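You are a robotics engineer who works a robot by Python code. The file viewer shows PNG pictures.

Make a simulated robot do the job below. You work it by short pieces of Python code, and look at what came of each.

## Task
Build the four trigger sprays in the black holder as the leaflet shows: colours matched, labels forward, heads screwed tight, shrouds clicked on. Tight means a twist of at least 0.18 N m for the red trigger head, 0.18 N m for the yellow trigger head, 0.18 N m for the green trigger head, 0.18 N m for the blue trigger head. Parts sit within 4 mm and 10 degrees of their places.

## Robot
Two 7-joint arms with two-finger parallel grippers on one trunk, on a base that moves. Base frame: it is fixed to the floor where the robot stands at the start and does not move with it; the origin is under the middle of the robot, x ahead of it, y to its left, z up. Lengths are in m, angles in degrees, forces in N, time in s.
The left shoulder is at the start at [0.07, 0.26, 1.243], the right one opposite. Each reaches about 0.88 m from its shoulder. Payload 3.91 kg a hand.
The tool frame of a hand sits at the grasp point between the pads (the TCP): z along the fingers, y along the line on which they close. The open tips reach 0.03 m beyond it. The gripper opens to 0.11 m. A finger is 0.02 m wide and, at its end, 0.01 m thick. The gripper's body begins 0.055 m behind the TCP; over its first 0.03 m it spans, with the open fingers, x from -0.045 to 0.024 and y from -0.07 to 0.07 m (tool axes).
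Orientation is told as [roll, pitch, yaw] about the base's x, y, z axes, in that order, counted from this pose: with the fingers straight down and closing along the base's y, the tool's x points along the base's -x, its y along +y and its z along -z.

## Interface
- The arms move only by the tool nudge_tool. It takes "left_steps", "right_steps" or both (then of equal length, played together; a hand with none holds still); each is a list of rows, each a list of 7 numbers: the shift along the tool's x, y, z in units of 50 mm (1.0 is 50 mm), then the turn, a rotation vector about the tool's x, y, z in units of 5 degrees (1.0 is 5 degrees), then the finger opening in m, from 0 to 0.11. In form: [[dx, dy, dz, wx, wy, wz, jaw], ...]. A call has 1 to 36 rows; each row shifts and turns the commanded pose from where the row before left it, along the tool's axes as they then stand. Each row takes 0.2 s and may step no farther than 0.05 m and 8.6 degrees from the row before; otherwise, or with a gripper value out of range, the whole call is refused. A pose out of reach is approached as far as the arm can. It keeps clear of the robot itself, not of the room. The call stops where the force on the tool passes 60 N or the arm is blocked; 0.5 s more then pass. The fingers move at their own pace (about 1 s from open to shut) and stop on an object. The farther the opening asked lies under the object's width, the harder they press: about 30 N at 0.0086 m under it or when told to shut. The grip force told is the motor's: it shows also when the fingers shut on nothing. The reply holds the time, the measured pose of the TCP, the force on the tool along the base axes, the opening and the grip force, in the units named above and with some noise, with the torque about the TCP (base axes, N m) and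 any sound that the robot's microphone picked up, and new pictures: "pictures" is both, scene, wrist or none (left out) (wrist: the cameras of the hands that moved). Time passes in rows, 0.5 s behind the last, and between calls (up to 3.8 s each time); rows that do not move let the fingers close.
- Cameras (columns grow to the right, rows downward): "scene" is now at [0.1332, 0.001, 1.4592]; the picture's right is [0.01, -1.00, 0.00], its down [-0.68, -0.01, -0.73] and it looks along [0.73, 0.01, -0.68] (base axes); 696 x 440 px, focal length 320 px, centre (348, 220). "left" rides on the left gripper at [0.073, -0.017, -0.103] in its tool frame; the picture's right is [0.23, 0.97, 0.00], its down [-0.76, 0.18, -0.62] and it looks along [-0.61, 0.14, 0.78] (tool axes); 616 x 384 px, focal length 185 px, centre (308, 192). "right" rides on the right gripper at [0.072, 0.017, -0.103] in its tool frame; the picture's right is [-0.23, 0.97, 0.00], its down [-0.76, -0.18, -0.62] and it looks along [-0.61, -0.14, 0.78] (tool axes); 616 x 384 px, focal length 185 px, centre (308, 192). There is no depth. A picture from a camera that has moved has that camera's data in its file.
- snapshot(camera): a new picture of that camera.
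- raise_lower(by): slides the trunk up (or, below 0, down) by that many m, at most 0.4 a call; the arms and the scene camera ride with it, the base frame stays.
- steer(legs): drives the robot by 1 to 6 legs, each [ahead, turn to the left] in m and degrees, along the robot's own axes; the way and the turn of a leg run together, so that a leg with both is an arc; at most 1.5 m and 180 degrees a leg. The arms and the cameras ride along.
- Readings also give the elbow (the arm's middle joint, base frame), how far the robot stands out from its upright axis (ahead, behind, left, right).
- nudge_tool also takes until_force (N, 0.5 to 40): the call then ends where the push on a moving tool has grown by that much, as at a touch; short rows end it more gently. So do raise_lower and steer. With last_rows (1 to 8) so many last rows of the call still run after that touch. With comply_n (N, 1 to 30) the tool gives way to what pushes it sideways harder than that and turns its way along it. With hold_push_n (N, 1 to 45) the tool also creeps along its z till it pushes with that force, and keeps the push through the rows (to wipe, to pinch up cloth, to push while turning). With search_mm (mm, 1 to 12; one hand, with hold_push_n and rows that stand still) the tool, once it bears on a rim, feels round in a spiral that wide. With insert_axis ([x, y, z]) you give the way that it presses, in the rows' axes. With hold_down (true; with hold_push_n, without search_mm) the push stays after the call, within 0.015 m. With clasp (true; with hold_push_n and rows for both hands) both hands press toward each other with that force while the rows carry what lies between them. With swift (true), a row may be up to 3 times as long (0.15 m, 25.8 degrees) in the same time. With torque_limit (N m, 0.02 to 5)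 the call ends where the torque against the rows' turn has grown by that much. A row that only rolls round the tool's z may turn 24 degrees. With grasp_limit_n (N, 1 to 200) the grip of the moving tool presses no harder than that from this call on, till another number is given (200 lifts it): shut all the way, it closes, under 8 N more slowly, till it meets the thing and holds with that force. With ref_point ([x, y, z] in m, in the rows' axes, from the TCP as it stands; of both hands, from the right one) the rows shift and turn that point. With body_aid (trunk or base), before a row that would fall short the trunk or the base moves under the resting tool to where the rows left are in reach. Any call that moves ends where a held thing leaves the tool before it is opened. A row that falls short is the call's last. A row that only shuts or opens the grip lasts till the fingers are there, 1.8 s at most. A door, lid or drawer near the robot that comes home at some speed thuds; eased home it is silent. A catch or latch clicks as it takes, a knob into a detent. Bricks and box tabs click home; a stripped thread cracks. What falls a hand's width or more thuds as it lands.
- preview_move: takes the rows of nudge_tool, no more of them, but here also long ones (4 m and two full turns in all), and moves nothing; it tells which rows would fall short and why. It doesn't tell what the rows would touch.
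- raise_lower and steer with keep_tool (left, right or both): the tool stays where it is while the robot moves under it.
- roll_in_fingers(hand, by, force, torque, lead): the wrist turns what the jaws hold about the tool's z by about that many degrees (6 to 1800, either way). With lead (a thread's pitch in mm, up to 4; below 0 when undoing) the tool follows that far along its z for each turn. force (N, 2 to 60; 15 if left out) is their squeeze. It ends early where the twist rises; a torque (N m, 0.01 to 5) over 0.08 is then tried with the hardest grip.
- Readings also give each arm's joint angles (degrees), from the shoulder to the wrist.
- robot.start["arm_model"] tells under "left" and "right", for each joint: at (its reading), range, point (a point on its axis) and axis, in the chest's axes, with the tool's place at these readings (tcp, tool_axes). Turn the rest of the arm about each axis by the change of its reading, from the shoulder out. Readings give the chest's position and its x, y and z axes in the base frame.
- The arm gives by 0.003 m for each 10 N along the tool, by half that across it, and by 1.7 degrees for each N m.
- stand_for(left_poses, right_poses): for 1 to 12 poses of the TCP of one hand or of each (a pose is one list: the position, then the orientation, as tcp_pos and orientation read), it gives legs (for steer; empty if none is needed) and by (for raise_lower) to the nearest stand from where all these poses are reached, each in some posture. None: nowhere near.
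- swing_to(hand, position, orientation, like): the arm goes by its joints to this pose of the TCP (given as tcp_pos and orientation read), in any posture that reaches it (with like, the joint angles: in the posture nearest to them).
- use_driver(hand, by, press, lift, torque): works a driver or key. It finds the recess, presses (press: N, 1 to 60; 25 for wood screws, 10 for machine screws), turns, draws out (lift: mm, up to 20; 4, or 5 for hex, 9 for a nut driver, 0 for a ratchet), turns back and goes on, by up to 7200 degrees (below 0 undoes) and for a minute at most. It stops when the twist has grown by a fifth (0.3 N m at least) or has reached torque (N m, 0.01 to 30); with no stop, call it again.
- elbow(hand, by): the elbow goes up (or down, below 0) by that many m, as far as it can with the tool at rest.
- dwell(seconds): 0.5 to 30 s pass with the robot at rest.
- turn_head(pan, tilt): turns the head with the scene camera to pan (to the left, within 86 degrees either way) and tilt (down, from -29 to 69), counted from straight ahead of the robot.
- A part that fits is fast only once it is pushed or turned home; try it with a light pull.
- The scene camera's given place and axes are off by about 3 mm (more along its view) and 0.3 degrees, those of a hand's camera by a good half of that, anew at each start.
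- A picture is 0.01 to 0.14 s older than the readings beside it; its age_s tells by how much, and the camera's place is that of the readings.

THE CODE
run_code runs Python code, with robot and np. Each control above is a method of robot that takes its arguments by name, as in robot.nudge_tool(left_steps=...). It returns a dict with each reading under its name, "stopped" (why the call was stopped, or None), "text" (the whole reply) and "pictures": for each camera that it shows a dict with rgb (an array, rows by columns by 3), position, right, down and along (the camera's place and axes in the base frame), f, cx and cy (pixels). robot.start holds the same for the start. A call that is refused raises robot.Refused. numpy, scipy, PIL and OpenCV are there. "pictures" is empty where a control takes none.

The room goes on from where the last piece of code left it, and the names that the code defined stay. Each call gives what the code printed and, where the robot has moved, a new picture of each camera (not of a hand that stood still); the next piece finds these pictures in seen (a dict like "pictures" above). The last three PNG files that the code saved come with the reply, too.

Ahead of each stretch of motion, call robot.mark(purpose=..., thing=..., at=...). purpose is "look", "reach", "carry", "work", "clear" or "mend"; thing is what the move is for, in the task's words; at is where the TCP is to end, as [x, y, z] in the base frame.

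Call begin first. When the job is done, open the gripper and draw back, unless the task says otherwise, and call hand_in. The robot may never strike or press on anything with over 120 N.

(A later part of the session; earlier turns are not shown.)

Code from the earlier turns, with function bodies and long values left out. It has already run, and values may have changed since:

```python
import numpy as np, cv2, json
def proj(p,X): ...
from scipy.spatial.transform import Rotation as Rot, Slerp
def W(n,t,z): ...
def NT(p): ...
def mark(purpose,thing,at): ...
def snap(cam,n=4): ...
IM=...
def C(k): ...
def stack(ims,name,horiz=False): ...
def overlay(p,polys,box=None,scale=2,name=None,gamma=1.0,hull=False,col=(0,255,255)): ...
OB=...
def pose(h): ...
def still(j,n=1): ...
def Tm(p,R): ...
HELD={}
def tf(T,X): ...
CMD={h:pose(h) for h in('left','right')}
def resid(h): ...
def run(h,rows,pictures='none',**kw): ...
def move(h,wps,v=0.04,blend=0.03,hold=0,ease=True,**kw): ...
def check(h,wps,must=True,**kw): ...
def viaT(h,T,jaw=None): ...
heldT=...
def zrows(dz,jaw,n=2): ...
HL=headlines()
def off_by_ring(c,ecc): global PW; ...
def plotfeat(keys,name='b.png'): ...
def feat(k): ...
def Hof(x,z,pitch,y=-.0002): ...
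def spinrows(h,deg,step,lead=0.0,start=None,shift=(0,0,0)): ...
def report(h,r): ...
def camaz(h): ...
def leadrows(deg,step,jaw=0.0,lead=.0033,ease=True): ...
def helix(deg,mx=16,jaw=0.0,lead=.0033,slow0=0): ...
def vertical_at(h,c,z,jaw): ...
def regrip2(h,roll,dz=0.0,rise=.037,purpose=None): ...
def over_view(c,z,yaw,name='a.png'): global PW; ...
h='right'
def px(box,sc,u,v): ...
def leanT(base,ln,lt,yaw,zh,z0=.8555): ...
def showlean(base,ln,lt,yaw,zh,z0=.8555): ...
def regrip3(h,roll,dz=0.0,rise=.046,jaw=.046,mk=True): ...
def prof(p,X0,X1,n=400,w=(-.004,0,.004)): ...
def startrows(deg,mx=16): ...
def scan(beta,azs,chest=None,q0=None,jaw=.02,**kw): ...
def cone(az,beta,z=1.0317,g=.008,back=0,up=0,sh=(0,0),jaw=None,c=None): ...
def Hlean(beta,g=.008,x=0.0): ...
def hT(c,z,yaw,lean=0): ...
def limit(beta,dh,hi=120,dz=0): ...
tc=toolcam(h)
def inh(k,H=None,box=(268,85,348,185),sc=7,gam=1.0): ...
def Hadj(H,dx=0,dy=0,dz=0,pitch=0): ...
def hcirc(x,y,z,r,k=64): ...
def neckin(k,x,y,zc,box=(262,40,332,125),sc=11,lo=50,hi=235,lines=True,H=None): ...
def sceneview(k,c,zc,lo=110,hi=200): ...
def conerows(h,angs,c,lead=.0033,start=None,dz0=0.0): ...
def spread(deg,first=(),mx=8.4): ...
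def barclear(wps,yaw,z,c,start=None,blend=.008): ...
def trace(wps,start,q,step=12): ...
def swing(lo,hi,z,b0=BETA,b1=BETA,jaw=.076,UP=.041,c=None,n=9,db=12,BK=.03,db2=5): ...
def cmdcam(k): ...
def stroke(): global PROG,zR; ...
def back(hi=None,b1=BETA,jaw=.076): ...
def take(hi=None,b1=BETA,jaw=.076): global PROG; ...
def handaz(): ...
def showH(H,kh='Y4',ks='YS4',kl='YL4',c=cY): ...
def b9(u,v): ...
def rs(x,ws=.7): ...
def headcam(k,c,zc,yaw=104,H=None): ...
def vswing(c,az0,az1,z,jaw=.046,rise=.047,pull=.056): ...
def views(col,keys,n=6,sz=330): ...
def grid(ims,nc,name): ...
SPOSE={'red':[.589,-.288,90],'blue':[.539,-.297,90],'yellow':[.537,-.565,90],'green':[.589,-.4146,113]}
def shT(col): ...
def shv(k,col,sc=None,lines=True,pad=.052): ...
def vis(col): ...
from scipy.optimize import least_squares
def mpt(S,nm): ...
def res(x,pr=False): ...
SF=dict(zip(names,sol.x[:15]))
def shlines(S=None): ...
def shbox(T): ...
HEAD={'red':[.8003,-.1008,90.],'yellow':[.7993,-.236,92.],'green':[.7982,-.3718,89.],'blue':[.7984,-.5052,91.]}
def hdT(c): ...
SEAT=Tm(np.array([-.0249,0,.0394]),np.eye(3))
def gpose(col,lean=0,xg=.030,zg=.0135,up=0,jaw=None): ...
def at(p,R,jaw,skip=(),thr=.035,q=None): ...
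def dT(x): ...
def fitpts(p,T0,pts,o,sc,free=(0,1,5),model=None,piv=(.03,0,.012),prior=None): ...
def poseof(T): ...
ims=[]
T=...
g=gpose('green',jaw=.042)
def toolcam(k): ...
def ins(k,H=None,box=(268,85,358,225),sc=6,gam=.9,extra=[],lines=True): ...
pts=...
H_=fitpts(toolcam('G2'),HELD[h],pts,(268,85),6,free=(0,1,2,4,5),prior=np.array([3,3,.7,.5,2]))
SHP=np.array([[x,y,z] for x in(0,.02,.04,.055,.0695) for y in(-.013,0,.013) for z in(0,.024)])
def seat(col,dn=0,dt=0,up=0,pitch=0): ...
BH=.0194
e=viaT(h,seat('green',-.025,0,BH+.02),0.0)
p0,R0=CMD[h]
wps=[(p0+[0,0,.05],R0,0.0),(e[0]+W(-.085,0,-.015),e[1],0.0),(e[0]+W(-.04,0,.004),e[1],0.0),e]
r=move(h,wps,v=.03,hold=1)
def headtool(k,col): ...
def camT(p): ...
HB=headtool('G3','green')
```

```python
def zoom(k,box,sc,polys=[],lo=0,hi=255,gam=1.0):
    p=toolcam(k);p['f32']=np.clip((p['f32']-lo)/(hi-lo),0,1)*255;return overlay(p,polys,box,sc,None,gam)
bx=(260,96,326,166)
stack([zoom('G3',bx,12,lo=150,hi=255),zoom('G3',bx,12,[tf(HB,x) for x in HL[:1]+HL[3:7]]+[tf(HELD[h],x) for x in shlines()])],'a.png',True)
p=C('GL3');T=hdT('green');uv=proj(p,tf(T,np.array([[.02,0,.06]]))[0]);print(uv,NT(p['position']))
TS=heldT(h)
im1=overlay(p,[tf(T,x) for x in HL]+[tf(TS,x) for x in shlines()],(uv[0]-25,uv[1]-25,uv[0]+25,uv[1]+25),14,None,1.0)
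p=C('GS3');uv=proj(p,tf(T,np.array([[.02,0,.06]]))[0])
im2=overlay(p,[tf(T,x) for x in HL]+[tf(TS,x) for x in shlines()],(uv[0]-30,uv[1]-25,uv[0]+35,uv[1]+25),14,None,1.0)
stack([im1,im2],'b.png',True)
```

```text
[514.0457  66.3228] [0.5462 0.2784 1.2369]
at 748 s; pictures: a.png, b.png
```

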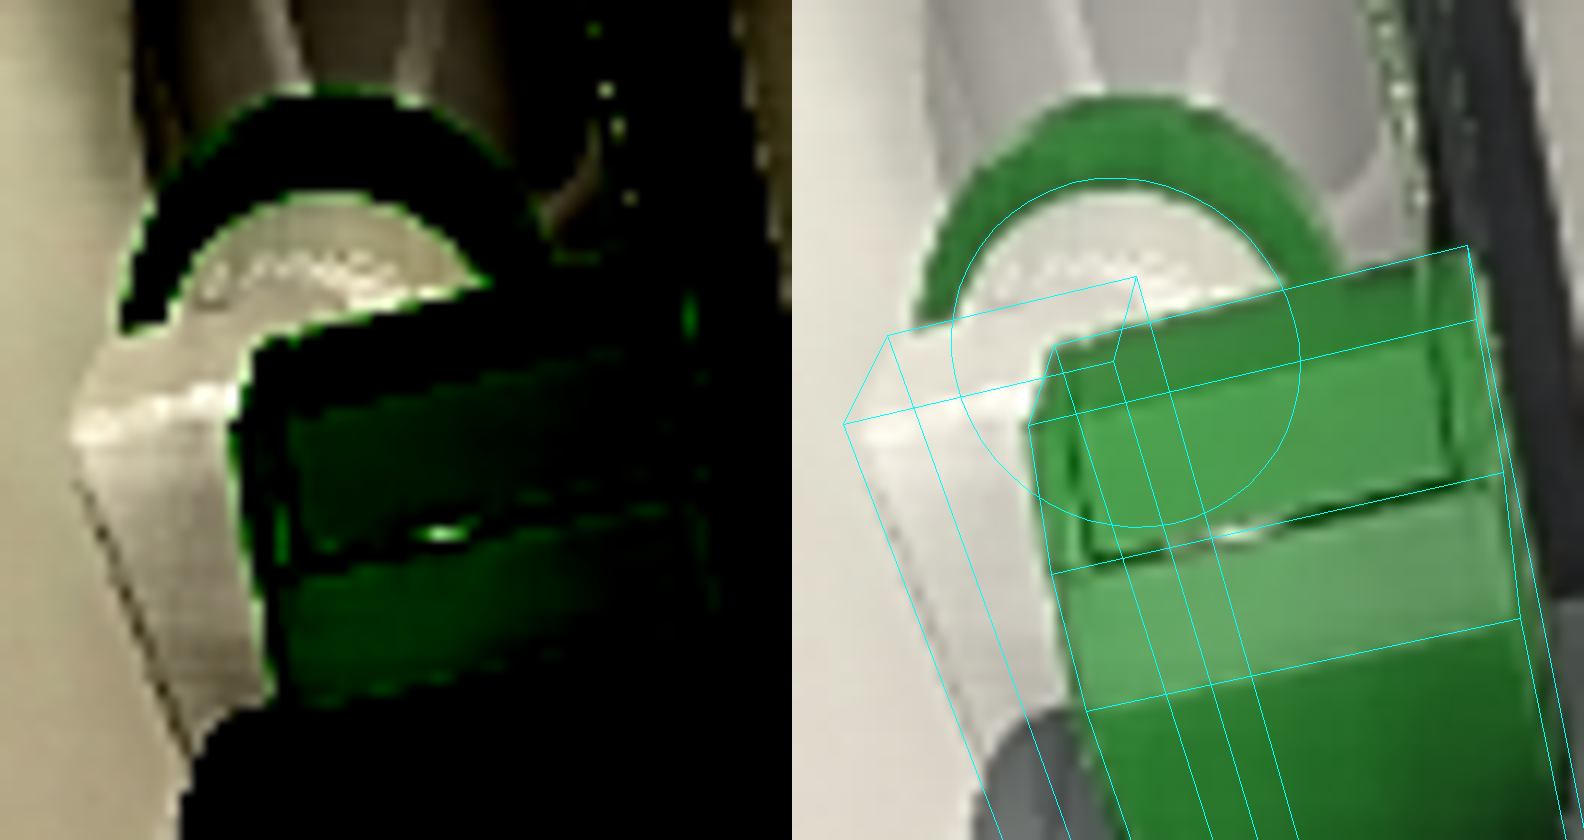

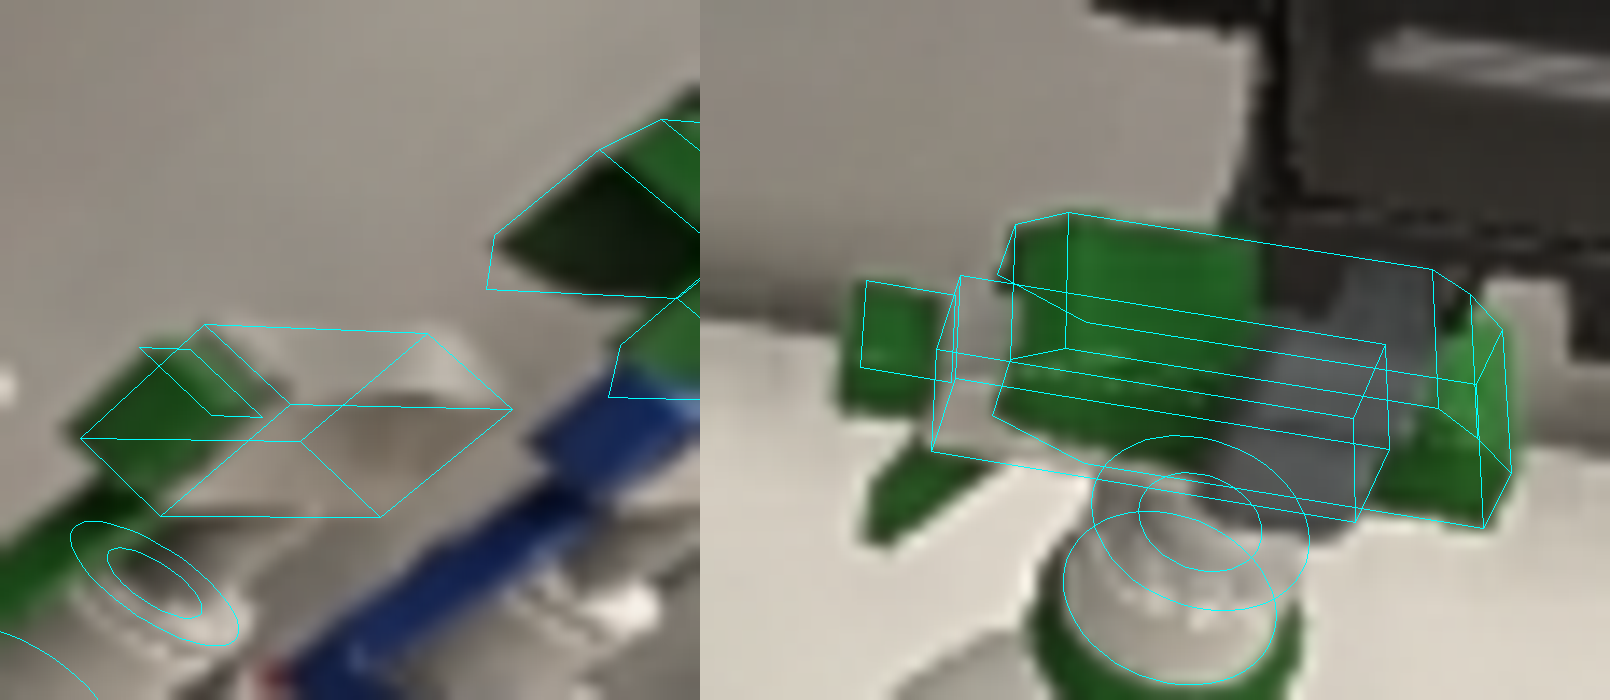

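```python
HEAD['green']=[.7977,-.3715,89.]
e=viaT(h,seat('green',0,-.002,BH+.005,4),0.0)
mid=viaT(h,seat('green',-.004,-.002,BH+.014,3),0.0)
r=move(h,[mid,e],v=.012,blend=.008,hold=2)
def look(k,col,bx=(262,94,334,160),sc=11):
    global HB
    IM[k]=(snap(h,8),h);HB=headtool(k,col);rel=np.linalg.inv(HB@SEAT)@HELD[h];print('shroud vs seat (model) mm',np.round(rel[:3,3]*1000,1),'rot',np.round(np.degrees(Rot.from_matrix(rel[:3,:3]).as_rotvec()),1))
    stack([zoom(k,bx,sc,lo=60,hi=255,gam=1.5),zoom(k,bx,sc,[tf(HB,x) for x in HL[:1]+HL[3:7]]+[tf(HELD[h],x) for x in shlines()])],'a.png',True)
look('G4','green')
```

```text
t 749.5 stopped: None
  right [ 0.7991 -0.3709  1.1219] F [ 0.2  0.2 -1.2] T [0.02 0.   0.  ] gap 0.0258 gf 29.9 q [100.2, 26.5, -112.6, 96.3, -67.1, 7.7, 78.9]
   right_mean force : [0.27, 0.06, -0.63]
   right joints allow a turn about the tool's z of : [90.0, -260.0]
  actual-cmd right [ 1.2 -3.  -0.6] [ 0.2  -0.14 -0.23]
shroud vs seat (model) mm [-4.8 -1.3 23.2] rot [-0.1 -4.2 -0.2]
at 750 s; pictures: scene, right, a.png
```

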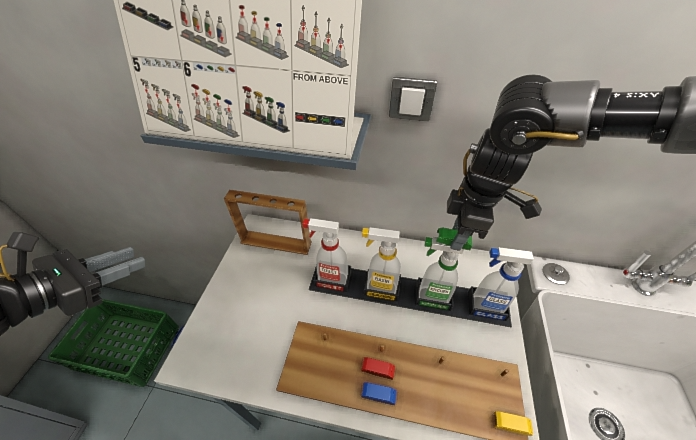

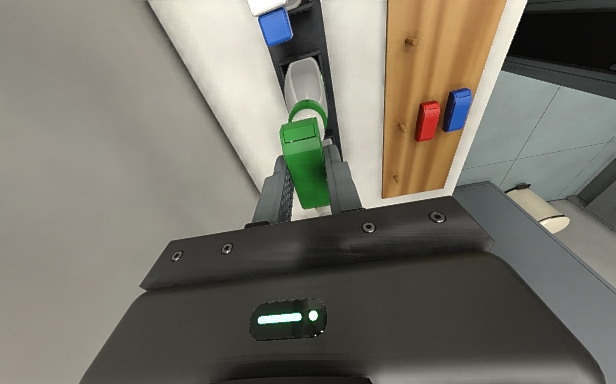

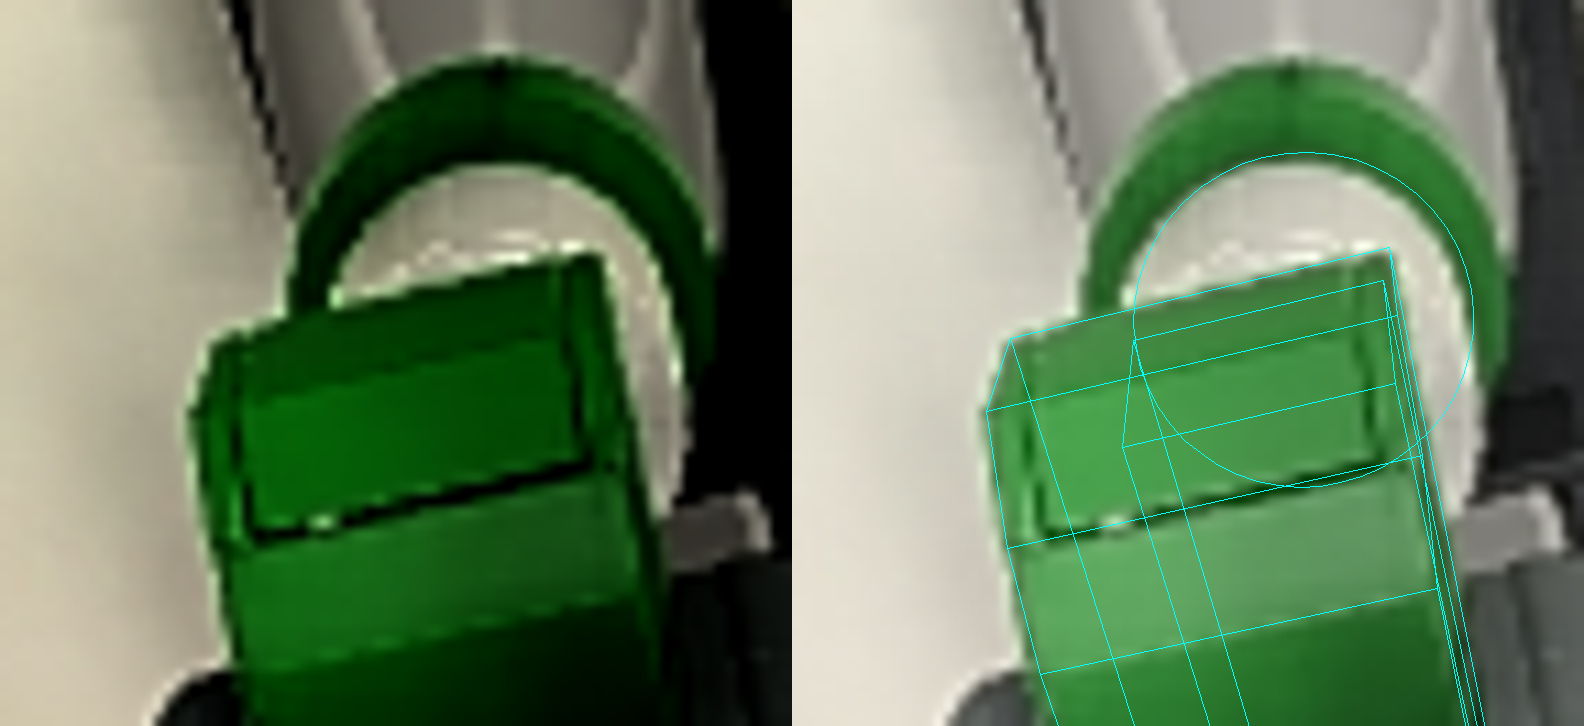

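```python
from scipy.ndimage import map_coordinates
def samp(im,uv): return np.stack([map_coordinates(im[...,c],[uv[...,1]-.5,uv[...,0]-.5],order=1,mode='nearest') for c in range(3)],-1)
def axisfit(k,col,HB,a0=95,a1=265,z=0.0,r0=.0166,rfix=None):
    p=toolcam(k);im=p['f32'];hull=cv2.convexHull(proj(p,tf(HELD[h],np.vstack(shlines()))).astype(np.float32));P_=[]
    rr=np.linspace(r0-.0028,r0+.0028,57)
    for a in np.radians(np.arange(a0,a1,4)):
        X=np.c_[rr*np.cos(a),rr*np.sin(a),np.full(len(rr),z)];uv=proj(p,tf(HB,X))
        if max(cv2.pointPolygonTest(hull,tuple(map(float,uv[i])),True) for i in(0,-1))>-1.0: continue
        c=samp(im,uv);s=c.min(1)
        g=np.gradient(s);i=np.argmin(g)
        if s[:5].mean()-s[-5:].mean()<50 or i<4 or i>52: continue
        w=np.clip(-g,0,None)*(abs(np.arange(57)-i)<10);rm=(w*rr).sum()/w.sum();P_.append([rm*np.cos(a),rm*np.sin(a)])
    P_=np.array(P_)*1000
    s=least_squares(lambda x:np.r_[np.hypot(*(P_-x[:2]).T)-x[2],0 if rfix is None else 10*(x[2]-rfix)],[0,0,16.5],loss='soft_l1',f_scale=.2)
    print(k,'n',len(P_),'collar centre vs model mm',s.x.round(2),'rms',np.std(s.fun[:-1]).round(2));return s.x
for k in('G3','G4'):
    HB=headtool(k,'green');x=axisfit(k,'green',HB);x=axisfit(k,'green',HB,rfix=16.5)
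    rel=np.linalg.inv(HB@dT([x[0]/1000,x[1]/1000,0,0,0,0])@SEAT)@HELD[h];print('  rel',np.round(rel[:3,3]*1000,2))
print([resid(h)[0] for _ in range(5)])
```

```text
G3 n 35 collar centre vs model mm [ 1.07 -0.56 16.89] rms 0.25
G3 n 35 collar centre vs model mm [ 0.62 -0.52 16.5 ] rms 0.29
  rel [-2.01 23.11 36.65]
G4 n 37 collar centre vs model mm [ 0.92 -1.4  16.91] rms 0.09
G4 n 37 collar centre vs model mm [ 0.44 -1.28 16.51] rms 0.13
  rel [-5.23  0.   23.17]
[array([ 1.2, -3. , -0.6]), array([ 1.2, -3. , -0.6]), array([ 1.2, -3. , -0.6]), array([ 1.2, -3. , -0.6]), array([ 1.2, -3. , -0.6])]
at 750 s; pictures: none, as the robot has not moved
```

```python
print(NT(CMD[h][0]))
wps=[viaT(h,seat('green',.0002,-.002,BH-.004,4),0.0),viaT(h,seat('green',.0002,-.0015,.009,0),0.0)]
r=move(h,wps,v=.005,blend=.002,hold=2,until_force=2)
look('G5','green');x=axisfit('G5','green',HB,rfix=16.9)
IM['GS5']=(snap('scene',4),'scene');IM['GL5']=(snap('left',4),'left')
def sides(ks,kl,col,name='b.png',lines=True):
    T=hdT(col);TS=heldT(h) if h in HELD else T@SEAT;ims=[]
    for k in(kl,ks):
        p=C(k);uv=proj(p,tf(T,np.array([[.02,0,.045]]))[0]);ims.append(overlay(p,([tf(T,x) for x in HL[3:]]+[tf(TS,x) for x in shlines()]) if lines else [],(uv[0]-30,uv[1]-25,uv[0]+30,uv[1]+25),12,None,1.0))
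    return stack(ims,name,True)
stack([sides('GS5','GL5','green',None,False),sides('GS5','GL5','green',None)],'b.png')
```

```text
[ 0.7981 -0.3698  1.124 ]
t 751.7 stopped: None
  right [ 0.7994 -0.3665  1.1058] F [-0.4  0.3 -0.4] T [ 0.    0.   -0.03] gap 0.0258 gf 30.0 q [99.0, 22.9, -114.1, 93.7, -68.9, 6.7, 79.2]
   right_mean force : [-0.19, -0.49, 0.28]
   right joints allow a turn about the tool's z of : [90.0, -260.0]
  actual-cmd right [ 1.  -1.2 -0.1] [ 0.14 -0.12  0.11]
shroud vs seat (model) mm [-2.6 -1.4  8.8] rot [-0.1 -0.1  0.1]
G5 n 8 collar centre vs model mm [ 1.39 -1.24 16.9 ] rms 0.07
at 752 s; pictures: scene, right, a.png, b.png
```

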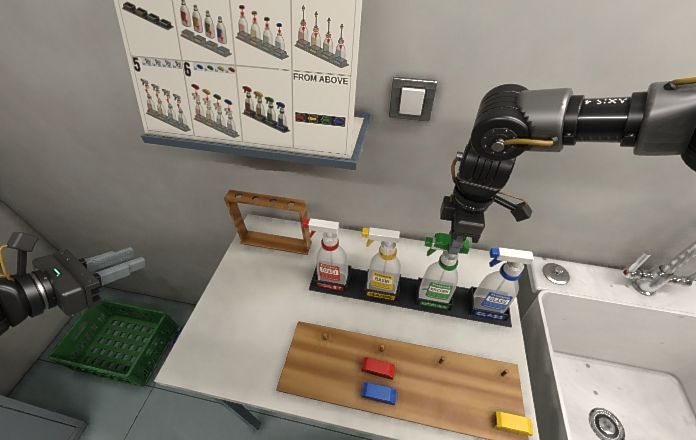

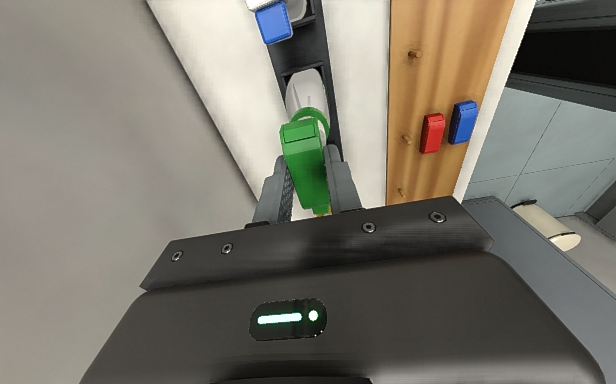

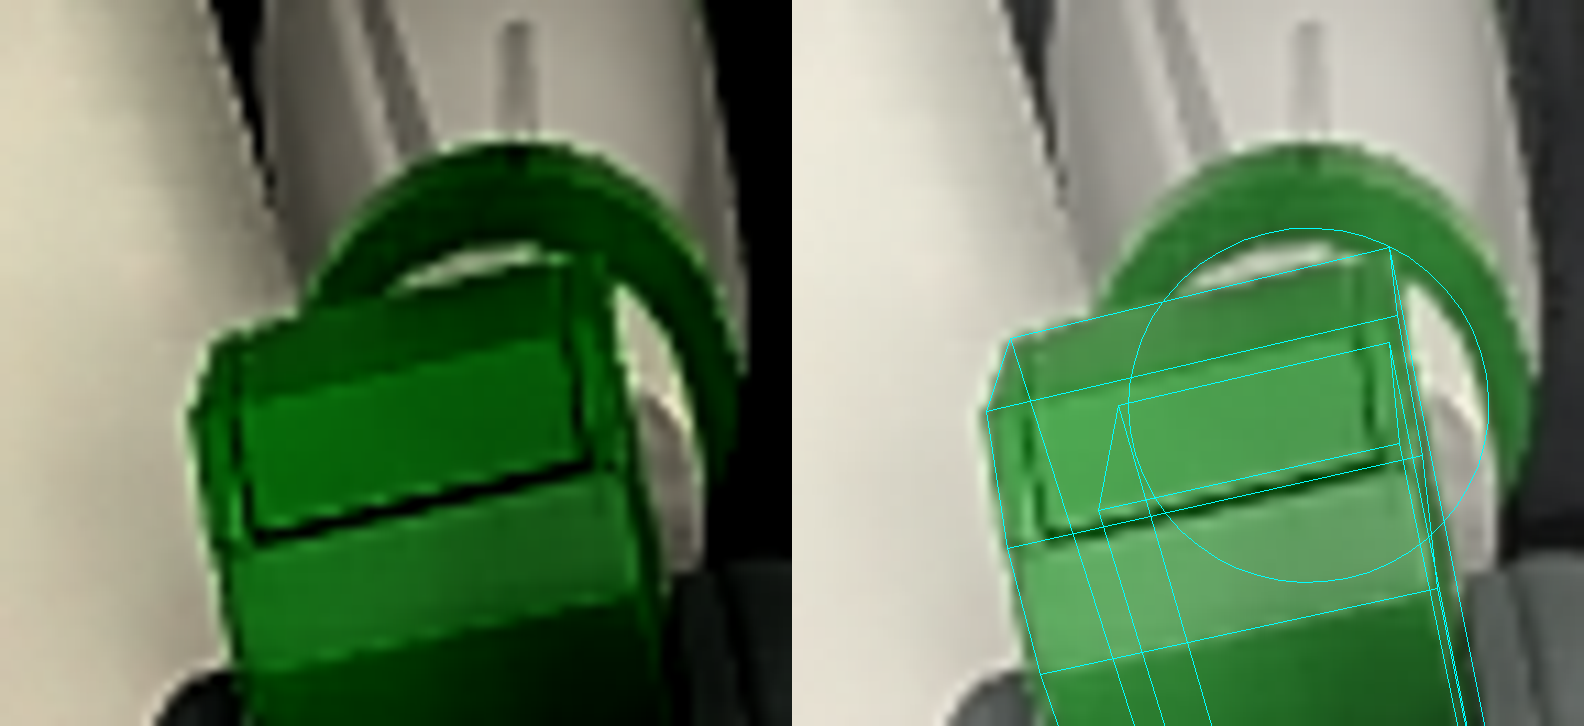

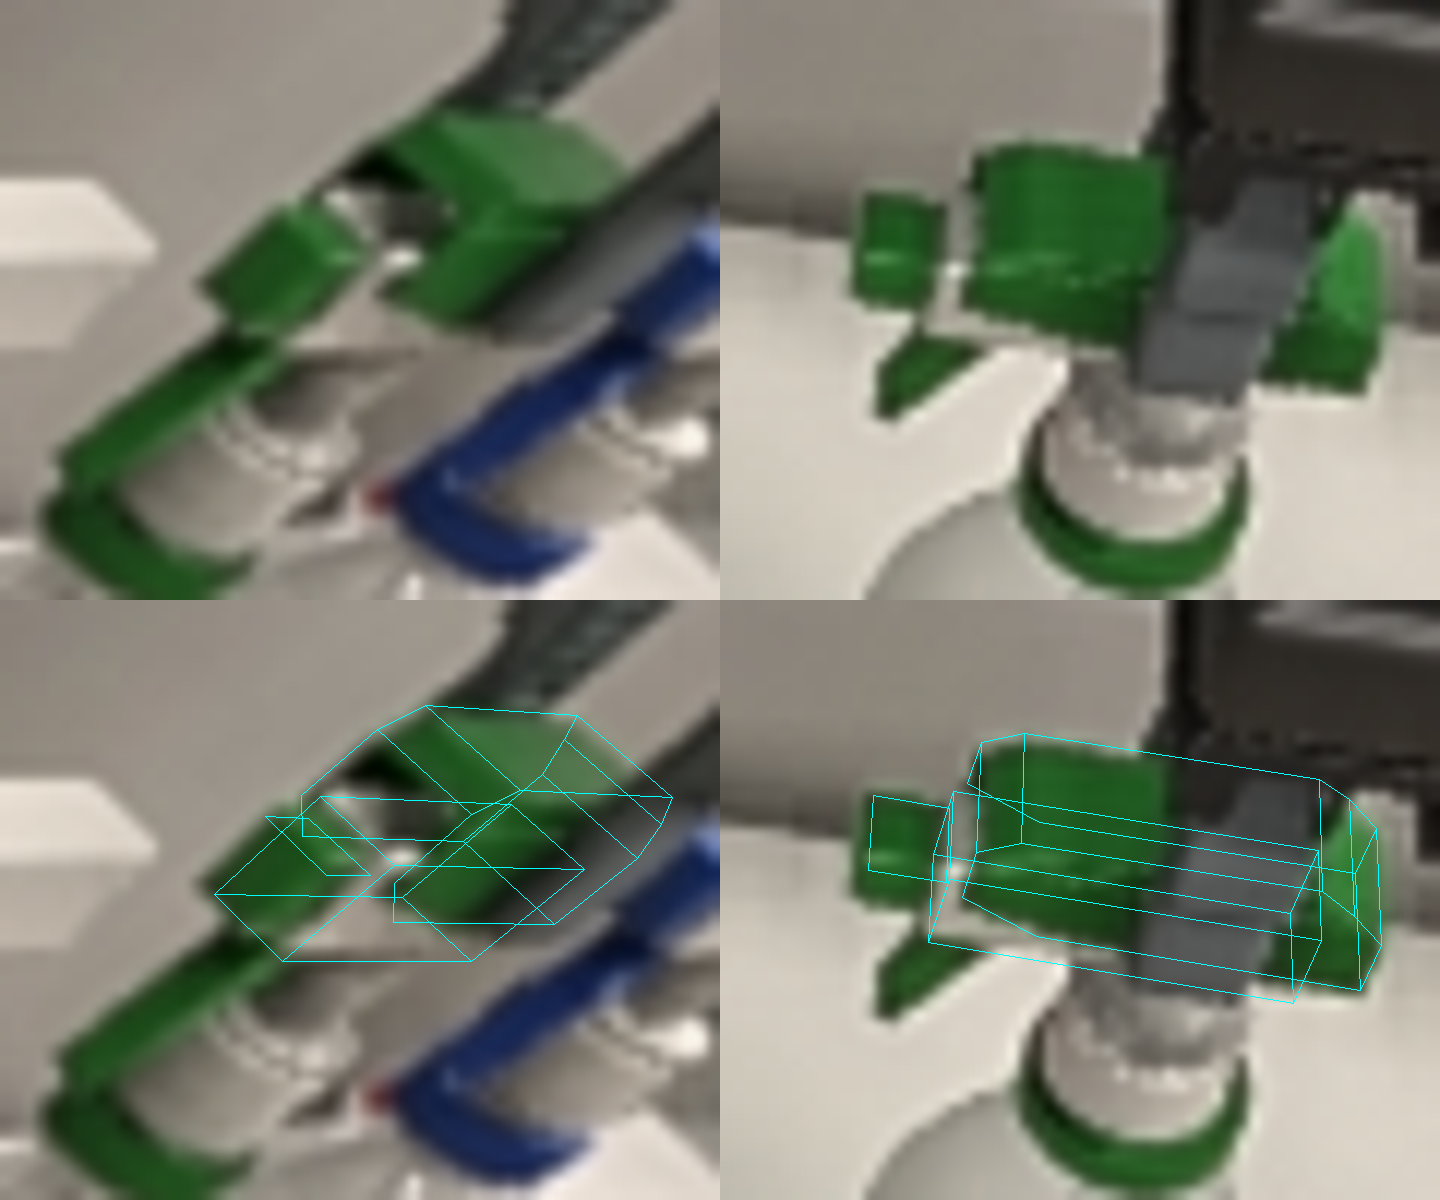

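```python
wps=[viaT(h,seat('green',.0002,.0015,.0065,0),0.0),viaT(h,seat('green',.0002,.0015,-.002,0),0.0)]
r=move(h,wps,v=.003,blend=.001,hold=0,until_force=3,ease=False)
look('G6','green');x=axisfit('G6','green',HB,rfix=16.9)
IM['GS6']=(snap('scene',4),'scene');IM['GL6']=(snap('left',4),'left')
stack([sides('GS6','GL6','green',None,False),sides('GS6','GL6','green',None)],'b.png');print(r['text'][-900:])
```

```text
t 753.2 stopped: stopped in row 5 (right hand): the force on the tool changed by as much as was asked; the commanded pose now lies on the row's line, as far along as the tool got
  right [ 0.8001 -0.3642  1.0988] F [-0.1 -0.5 -0.2] T [-0.01 -0.04 -0.02] gap 0.0258 gf 29.5 q [98.2, 22.4, -114.1, 93.1, -68.6, 6.2, 79.2]
   right joints allow a turn about the tool's z of : [90.0, -260.0]
   heard : snap
   stopped in row 5 (right hand) : the force on the tool changed by as much as was asked; the commanded pose now lies on the row's line, as far along as the tool got
  (on the line) actual-cmd right [ 0.7 -2.3 -0. ] [ 0.06 -0.08  0.14]
shroud vs seat (model) mm [-0.8 -1.   2.7] rot [-0.1 -0.1  0.1]
G6 n 7 collar centre vs model mm [ 1.45 -1.37 16.9 ] rms 0.1
19.2, 121.4, 11.2, 3.0, -113.5]
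left_elbow: [0.0774, 0.4343, 1.3967]
right_tcp_pos: [0.8716, -0.1144, 1.0988]
right_orientation: [-0.2, 0.0, 106.1]
right_contact_force: [0.0, -0.5, -0.2]
right_torque: [0.0, -0.04, -0.02]
right_finger_gap: 0.0258
right_gripper_force: 29.5
right_joint angles: [98.2, 22.4, -114.1, 93.1, -68.6, 6.2, 79.2]
right_elbow: [0.8421, -0.3355, 1.4473]
right joints allow a turn about the tool's z of: [90.0, -260.0]
trunk travel left (down, up): [-0.919, 0.021]
robot x, y, heading: [0.2906, -0.1711, 24.9]
stands out: [0.608, 0.284, 0.708, 0.455]
chest position: [0.2932, -0.1749, 1.4087]
chest axes: [[0.9062, 0.423, -0.0006], [-0.423, 0.9062, 0.0], [0.0005, 0.0003, 1.0]]
head pan, tilt: [3.1, 48.0]
heard: snap
stopped in row 5 (right hand): the force on the tool changed by as much as was asked; the commanded pose now lies on the row's line, as far along as the tool got
at 753 s; pictures: scene, right, a.png, b.png
```

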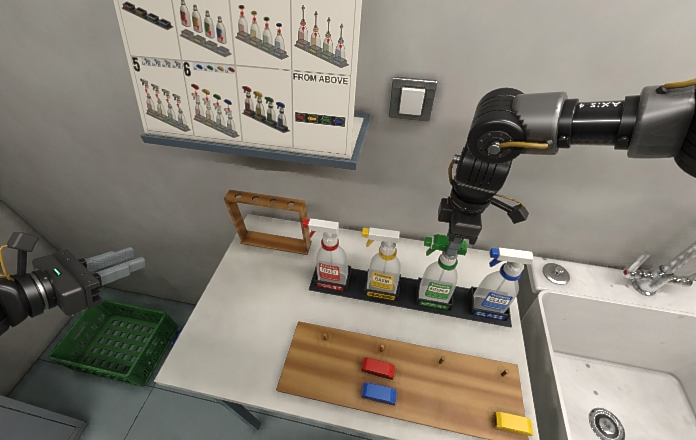

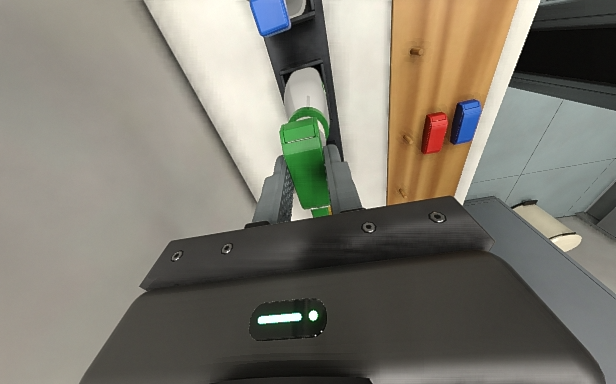

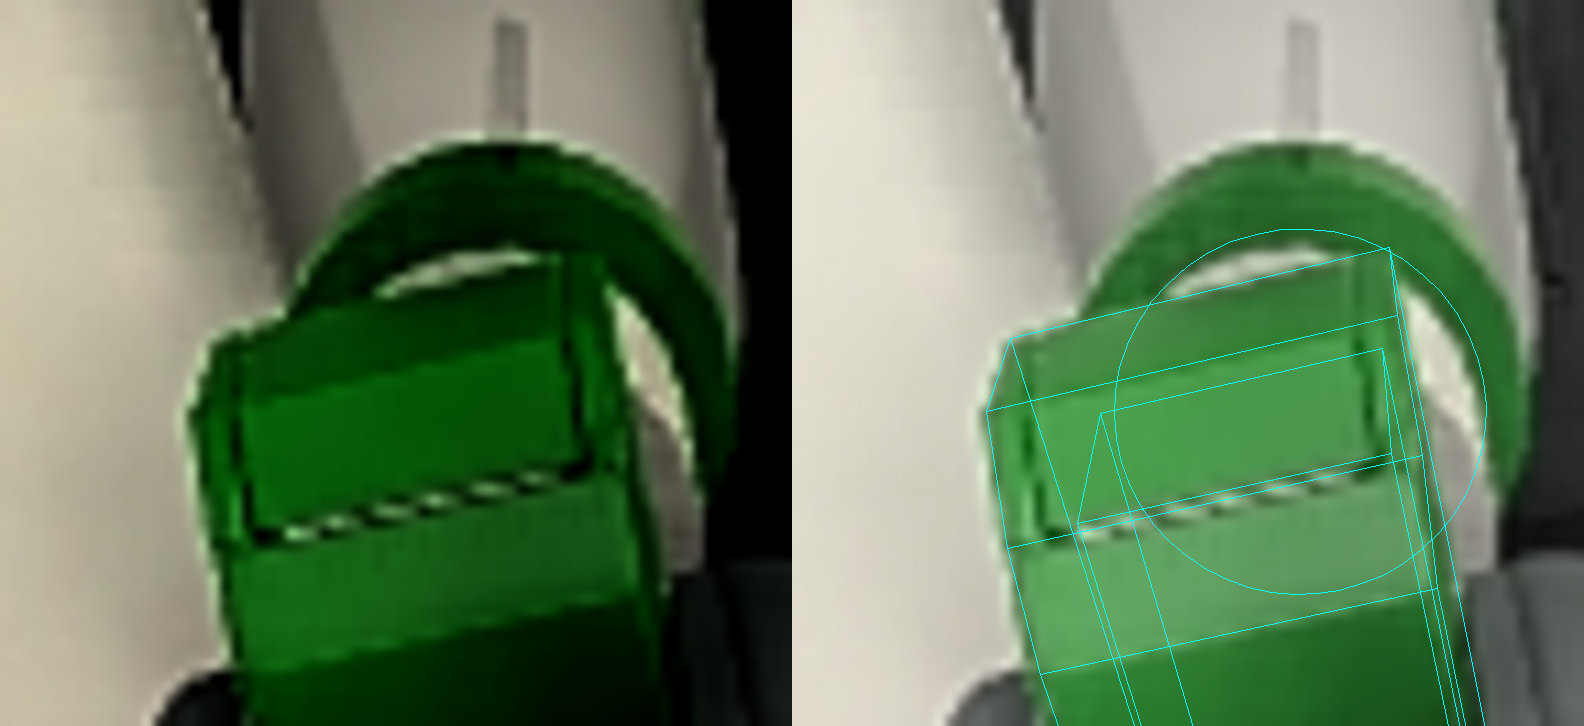

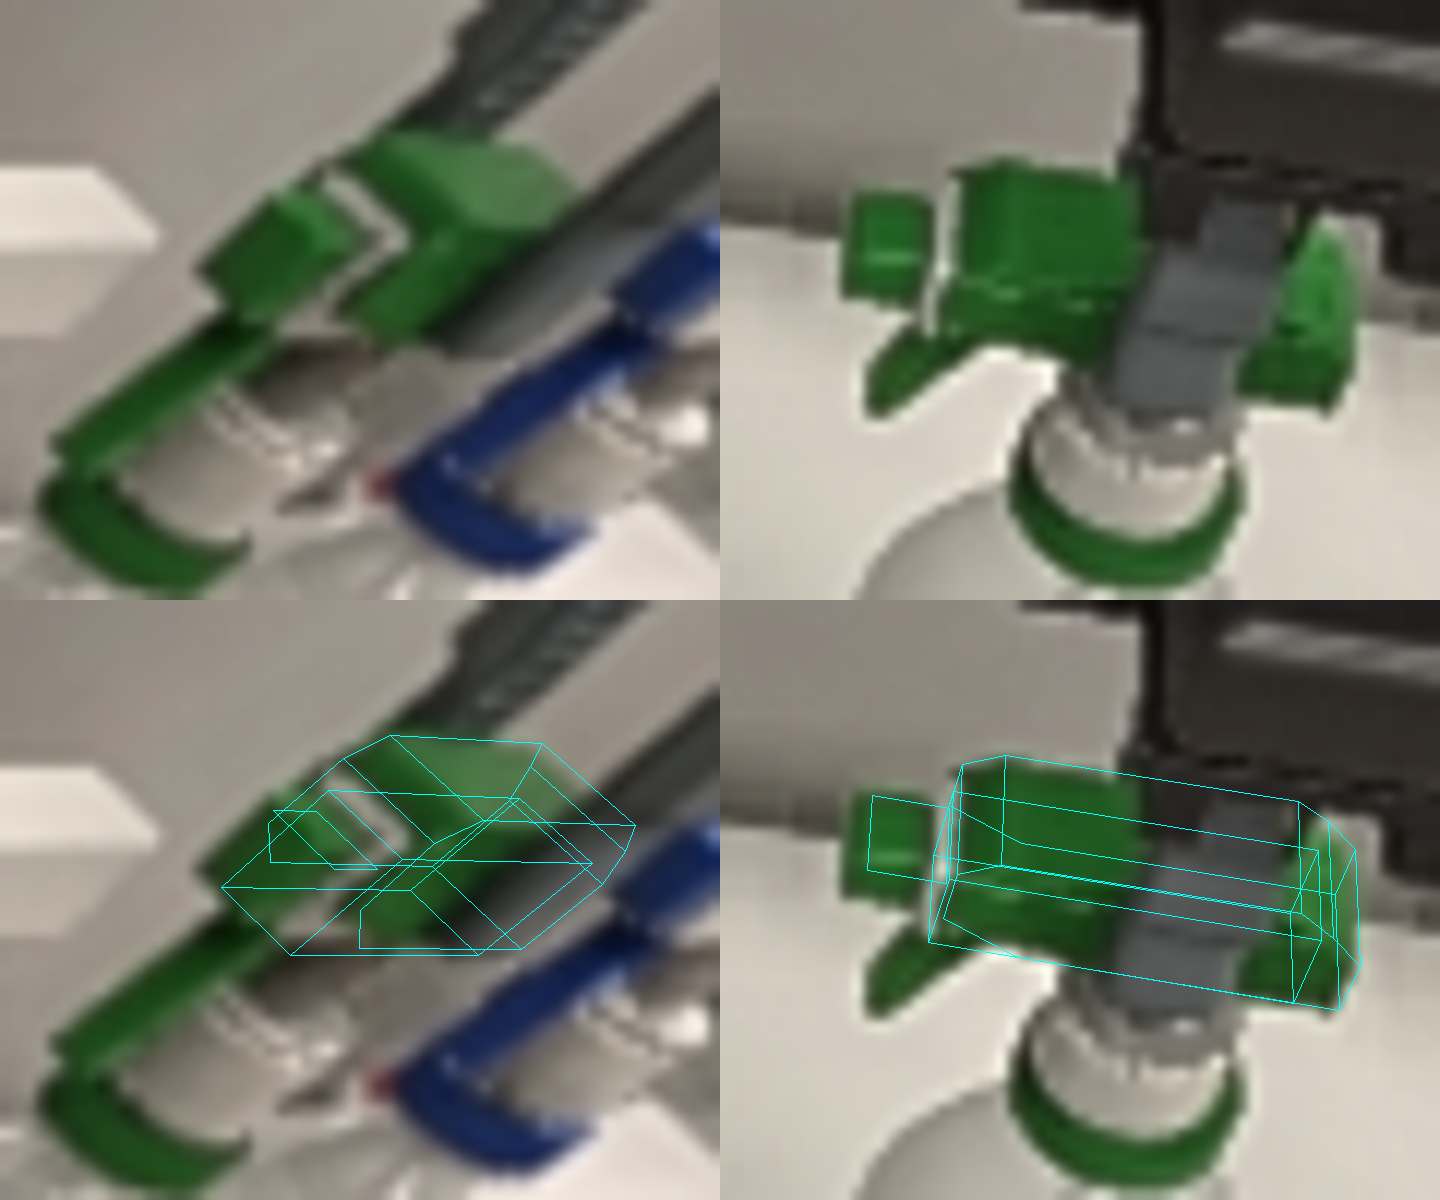

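```python
c0=CMD[h]
mark('work','green shroud',c0[0]-[0,0,.002])
r=run(h,still(0.0,5),hold_push_n=12)
look('G7','green');x=axisfit('G7','green',HB,rfix=16.9)
IM['GS7']=(snap('scene',4),'scene');IM['GL7']=(snap('left',4),'left')
stack([sides('GS6','GL6','green',None,False),sides('GS7','GL7','green',None,False)],'b.png');print(NT(c0[0]),NT(CMD[h][0]))
```

```text
t 754.5 stopped: None
  right [ 0.7994 -0.3643  1.0997] F [ 0.4 -2.2 10.7] T [-0.12  0.06  0.01] gap 0.0258 gf 30.3 q [98.0, 22.2, -114.1, 92.6, -68.7, 6.1, 79.0]
   right_mean force : [0.21, -1.16, 10.65]
   right joints allow a turn about the tool's z of : [90.0, -260.0]
  (re-based) right (array([ 0.2, -0.2, -0.2]), array([ 0.02, -0.31,  0.07]))
shroud vs seat (model) mm [ 1.3 -0.6  2.6] rot [-0.3 -0.   0.1]
G7 n 5 collar centre vs model mm [ 3.38 -1.   16.9 ] rms 0.08
[ 0.7984 -0.3639  1.1009] [ 0.7985 -0.3641  1.1007]
at 755 s; pictures: scene, a.png, b.png
```

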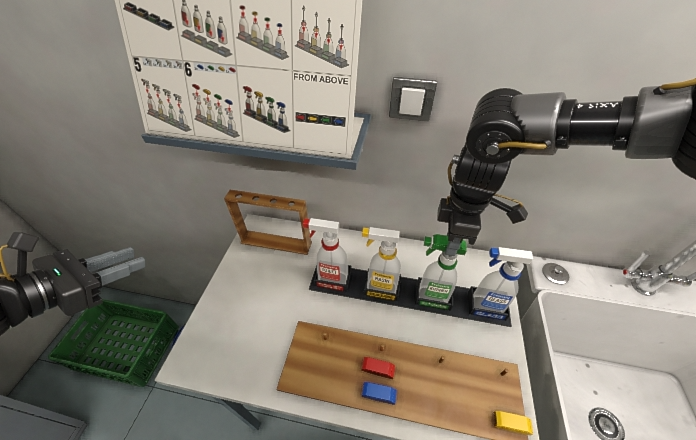

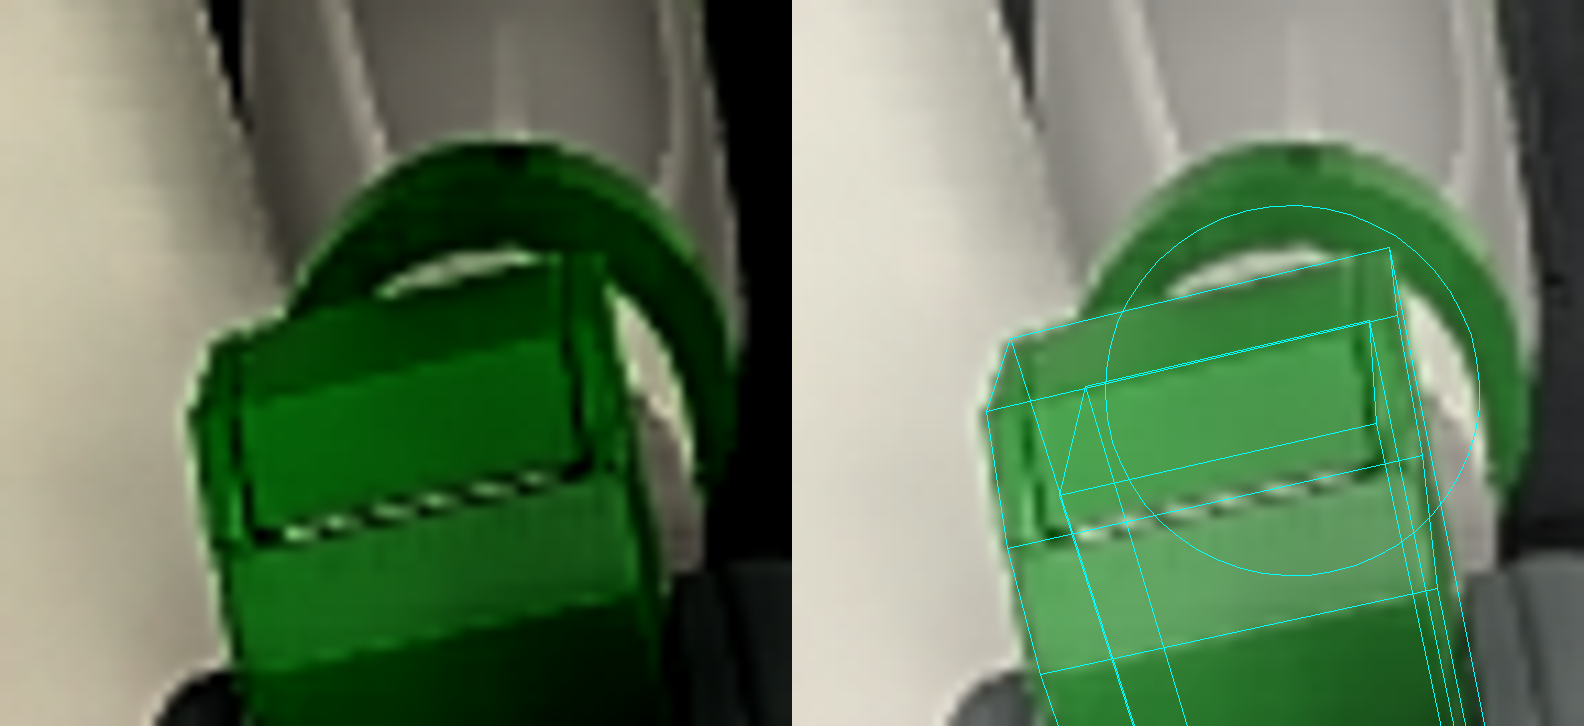

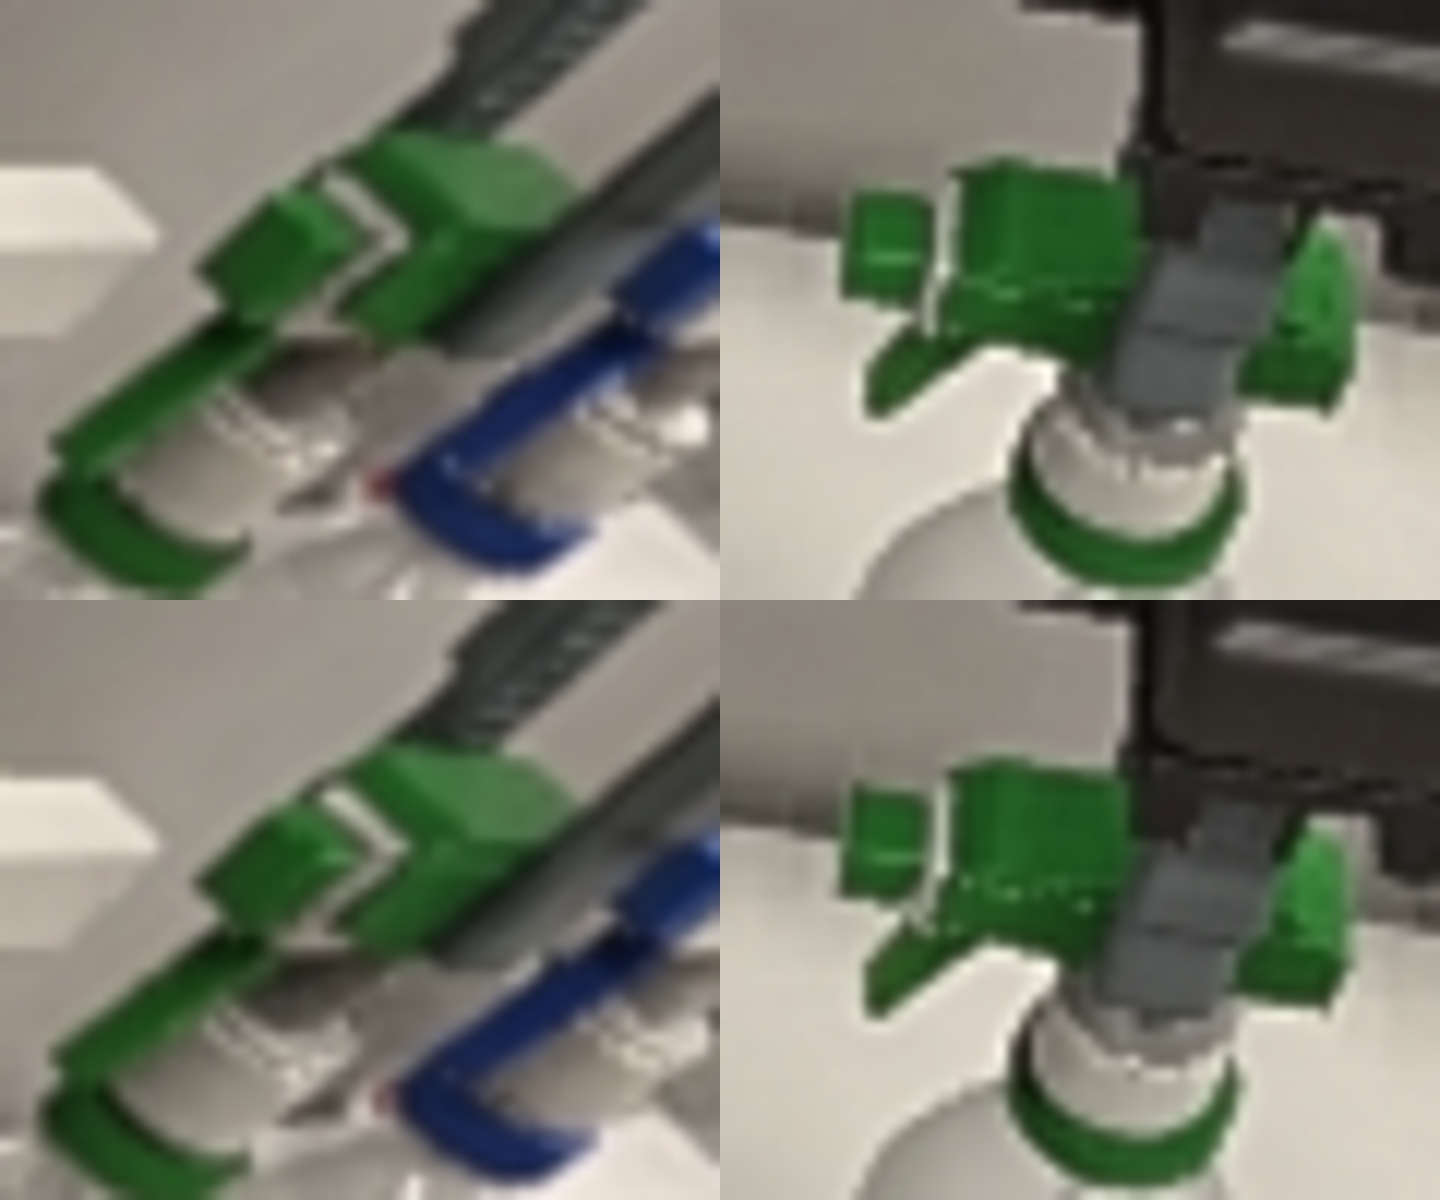

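```python
mark('work','green shroud',CMD[h][0]+[0,0,.005])
r=run(h,zrows(-.005,0.0,2)+still(0.0,2),until_force=None) if False else run(h,zrows(-.005,0.0,2)+still(0.0,2))
IM['G8']=(snap(h,8),h);IM['GS8']=(snap('scene',4),'scene');IM['GL8']=(snap('left',4),'left')
bx=(262,84,344,160)
stack([zoom('G7',bx,9),zoom('G8',bx,9)],'a.png',True)
stack([sides('GS7','GL7','green',None,False),sides('GS8','GL8','green',None,False)],'b.png')
```

```text
t 755.4 stopped: None
  right [ 0.7987 -0.3636  1.1   ] F [ 1.5 -0.5  3. ] T [-0.05 -0.02 -0.03] gap 0.0258 gf 30.0 q [98.1, 22.4, -113.9, 93.3, -68.8, 5.9, 79.5]
   right_mean force : [0.24, -0.41, 2.42]
   right joints allow a turn about the tool's z of : [90.0, -260.0]
  actual-cmd right [-1.3 -0.2 -4.5] [ 0.04 -0.02  0.04]
at 755 s; pictures: scene, a.png, b.png
```

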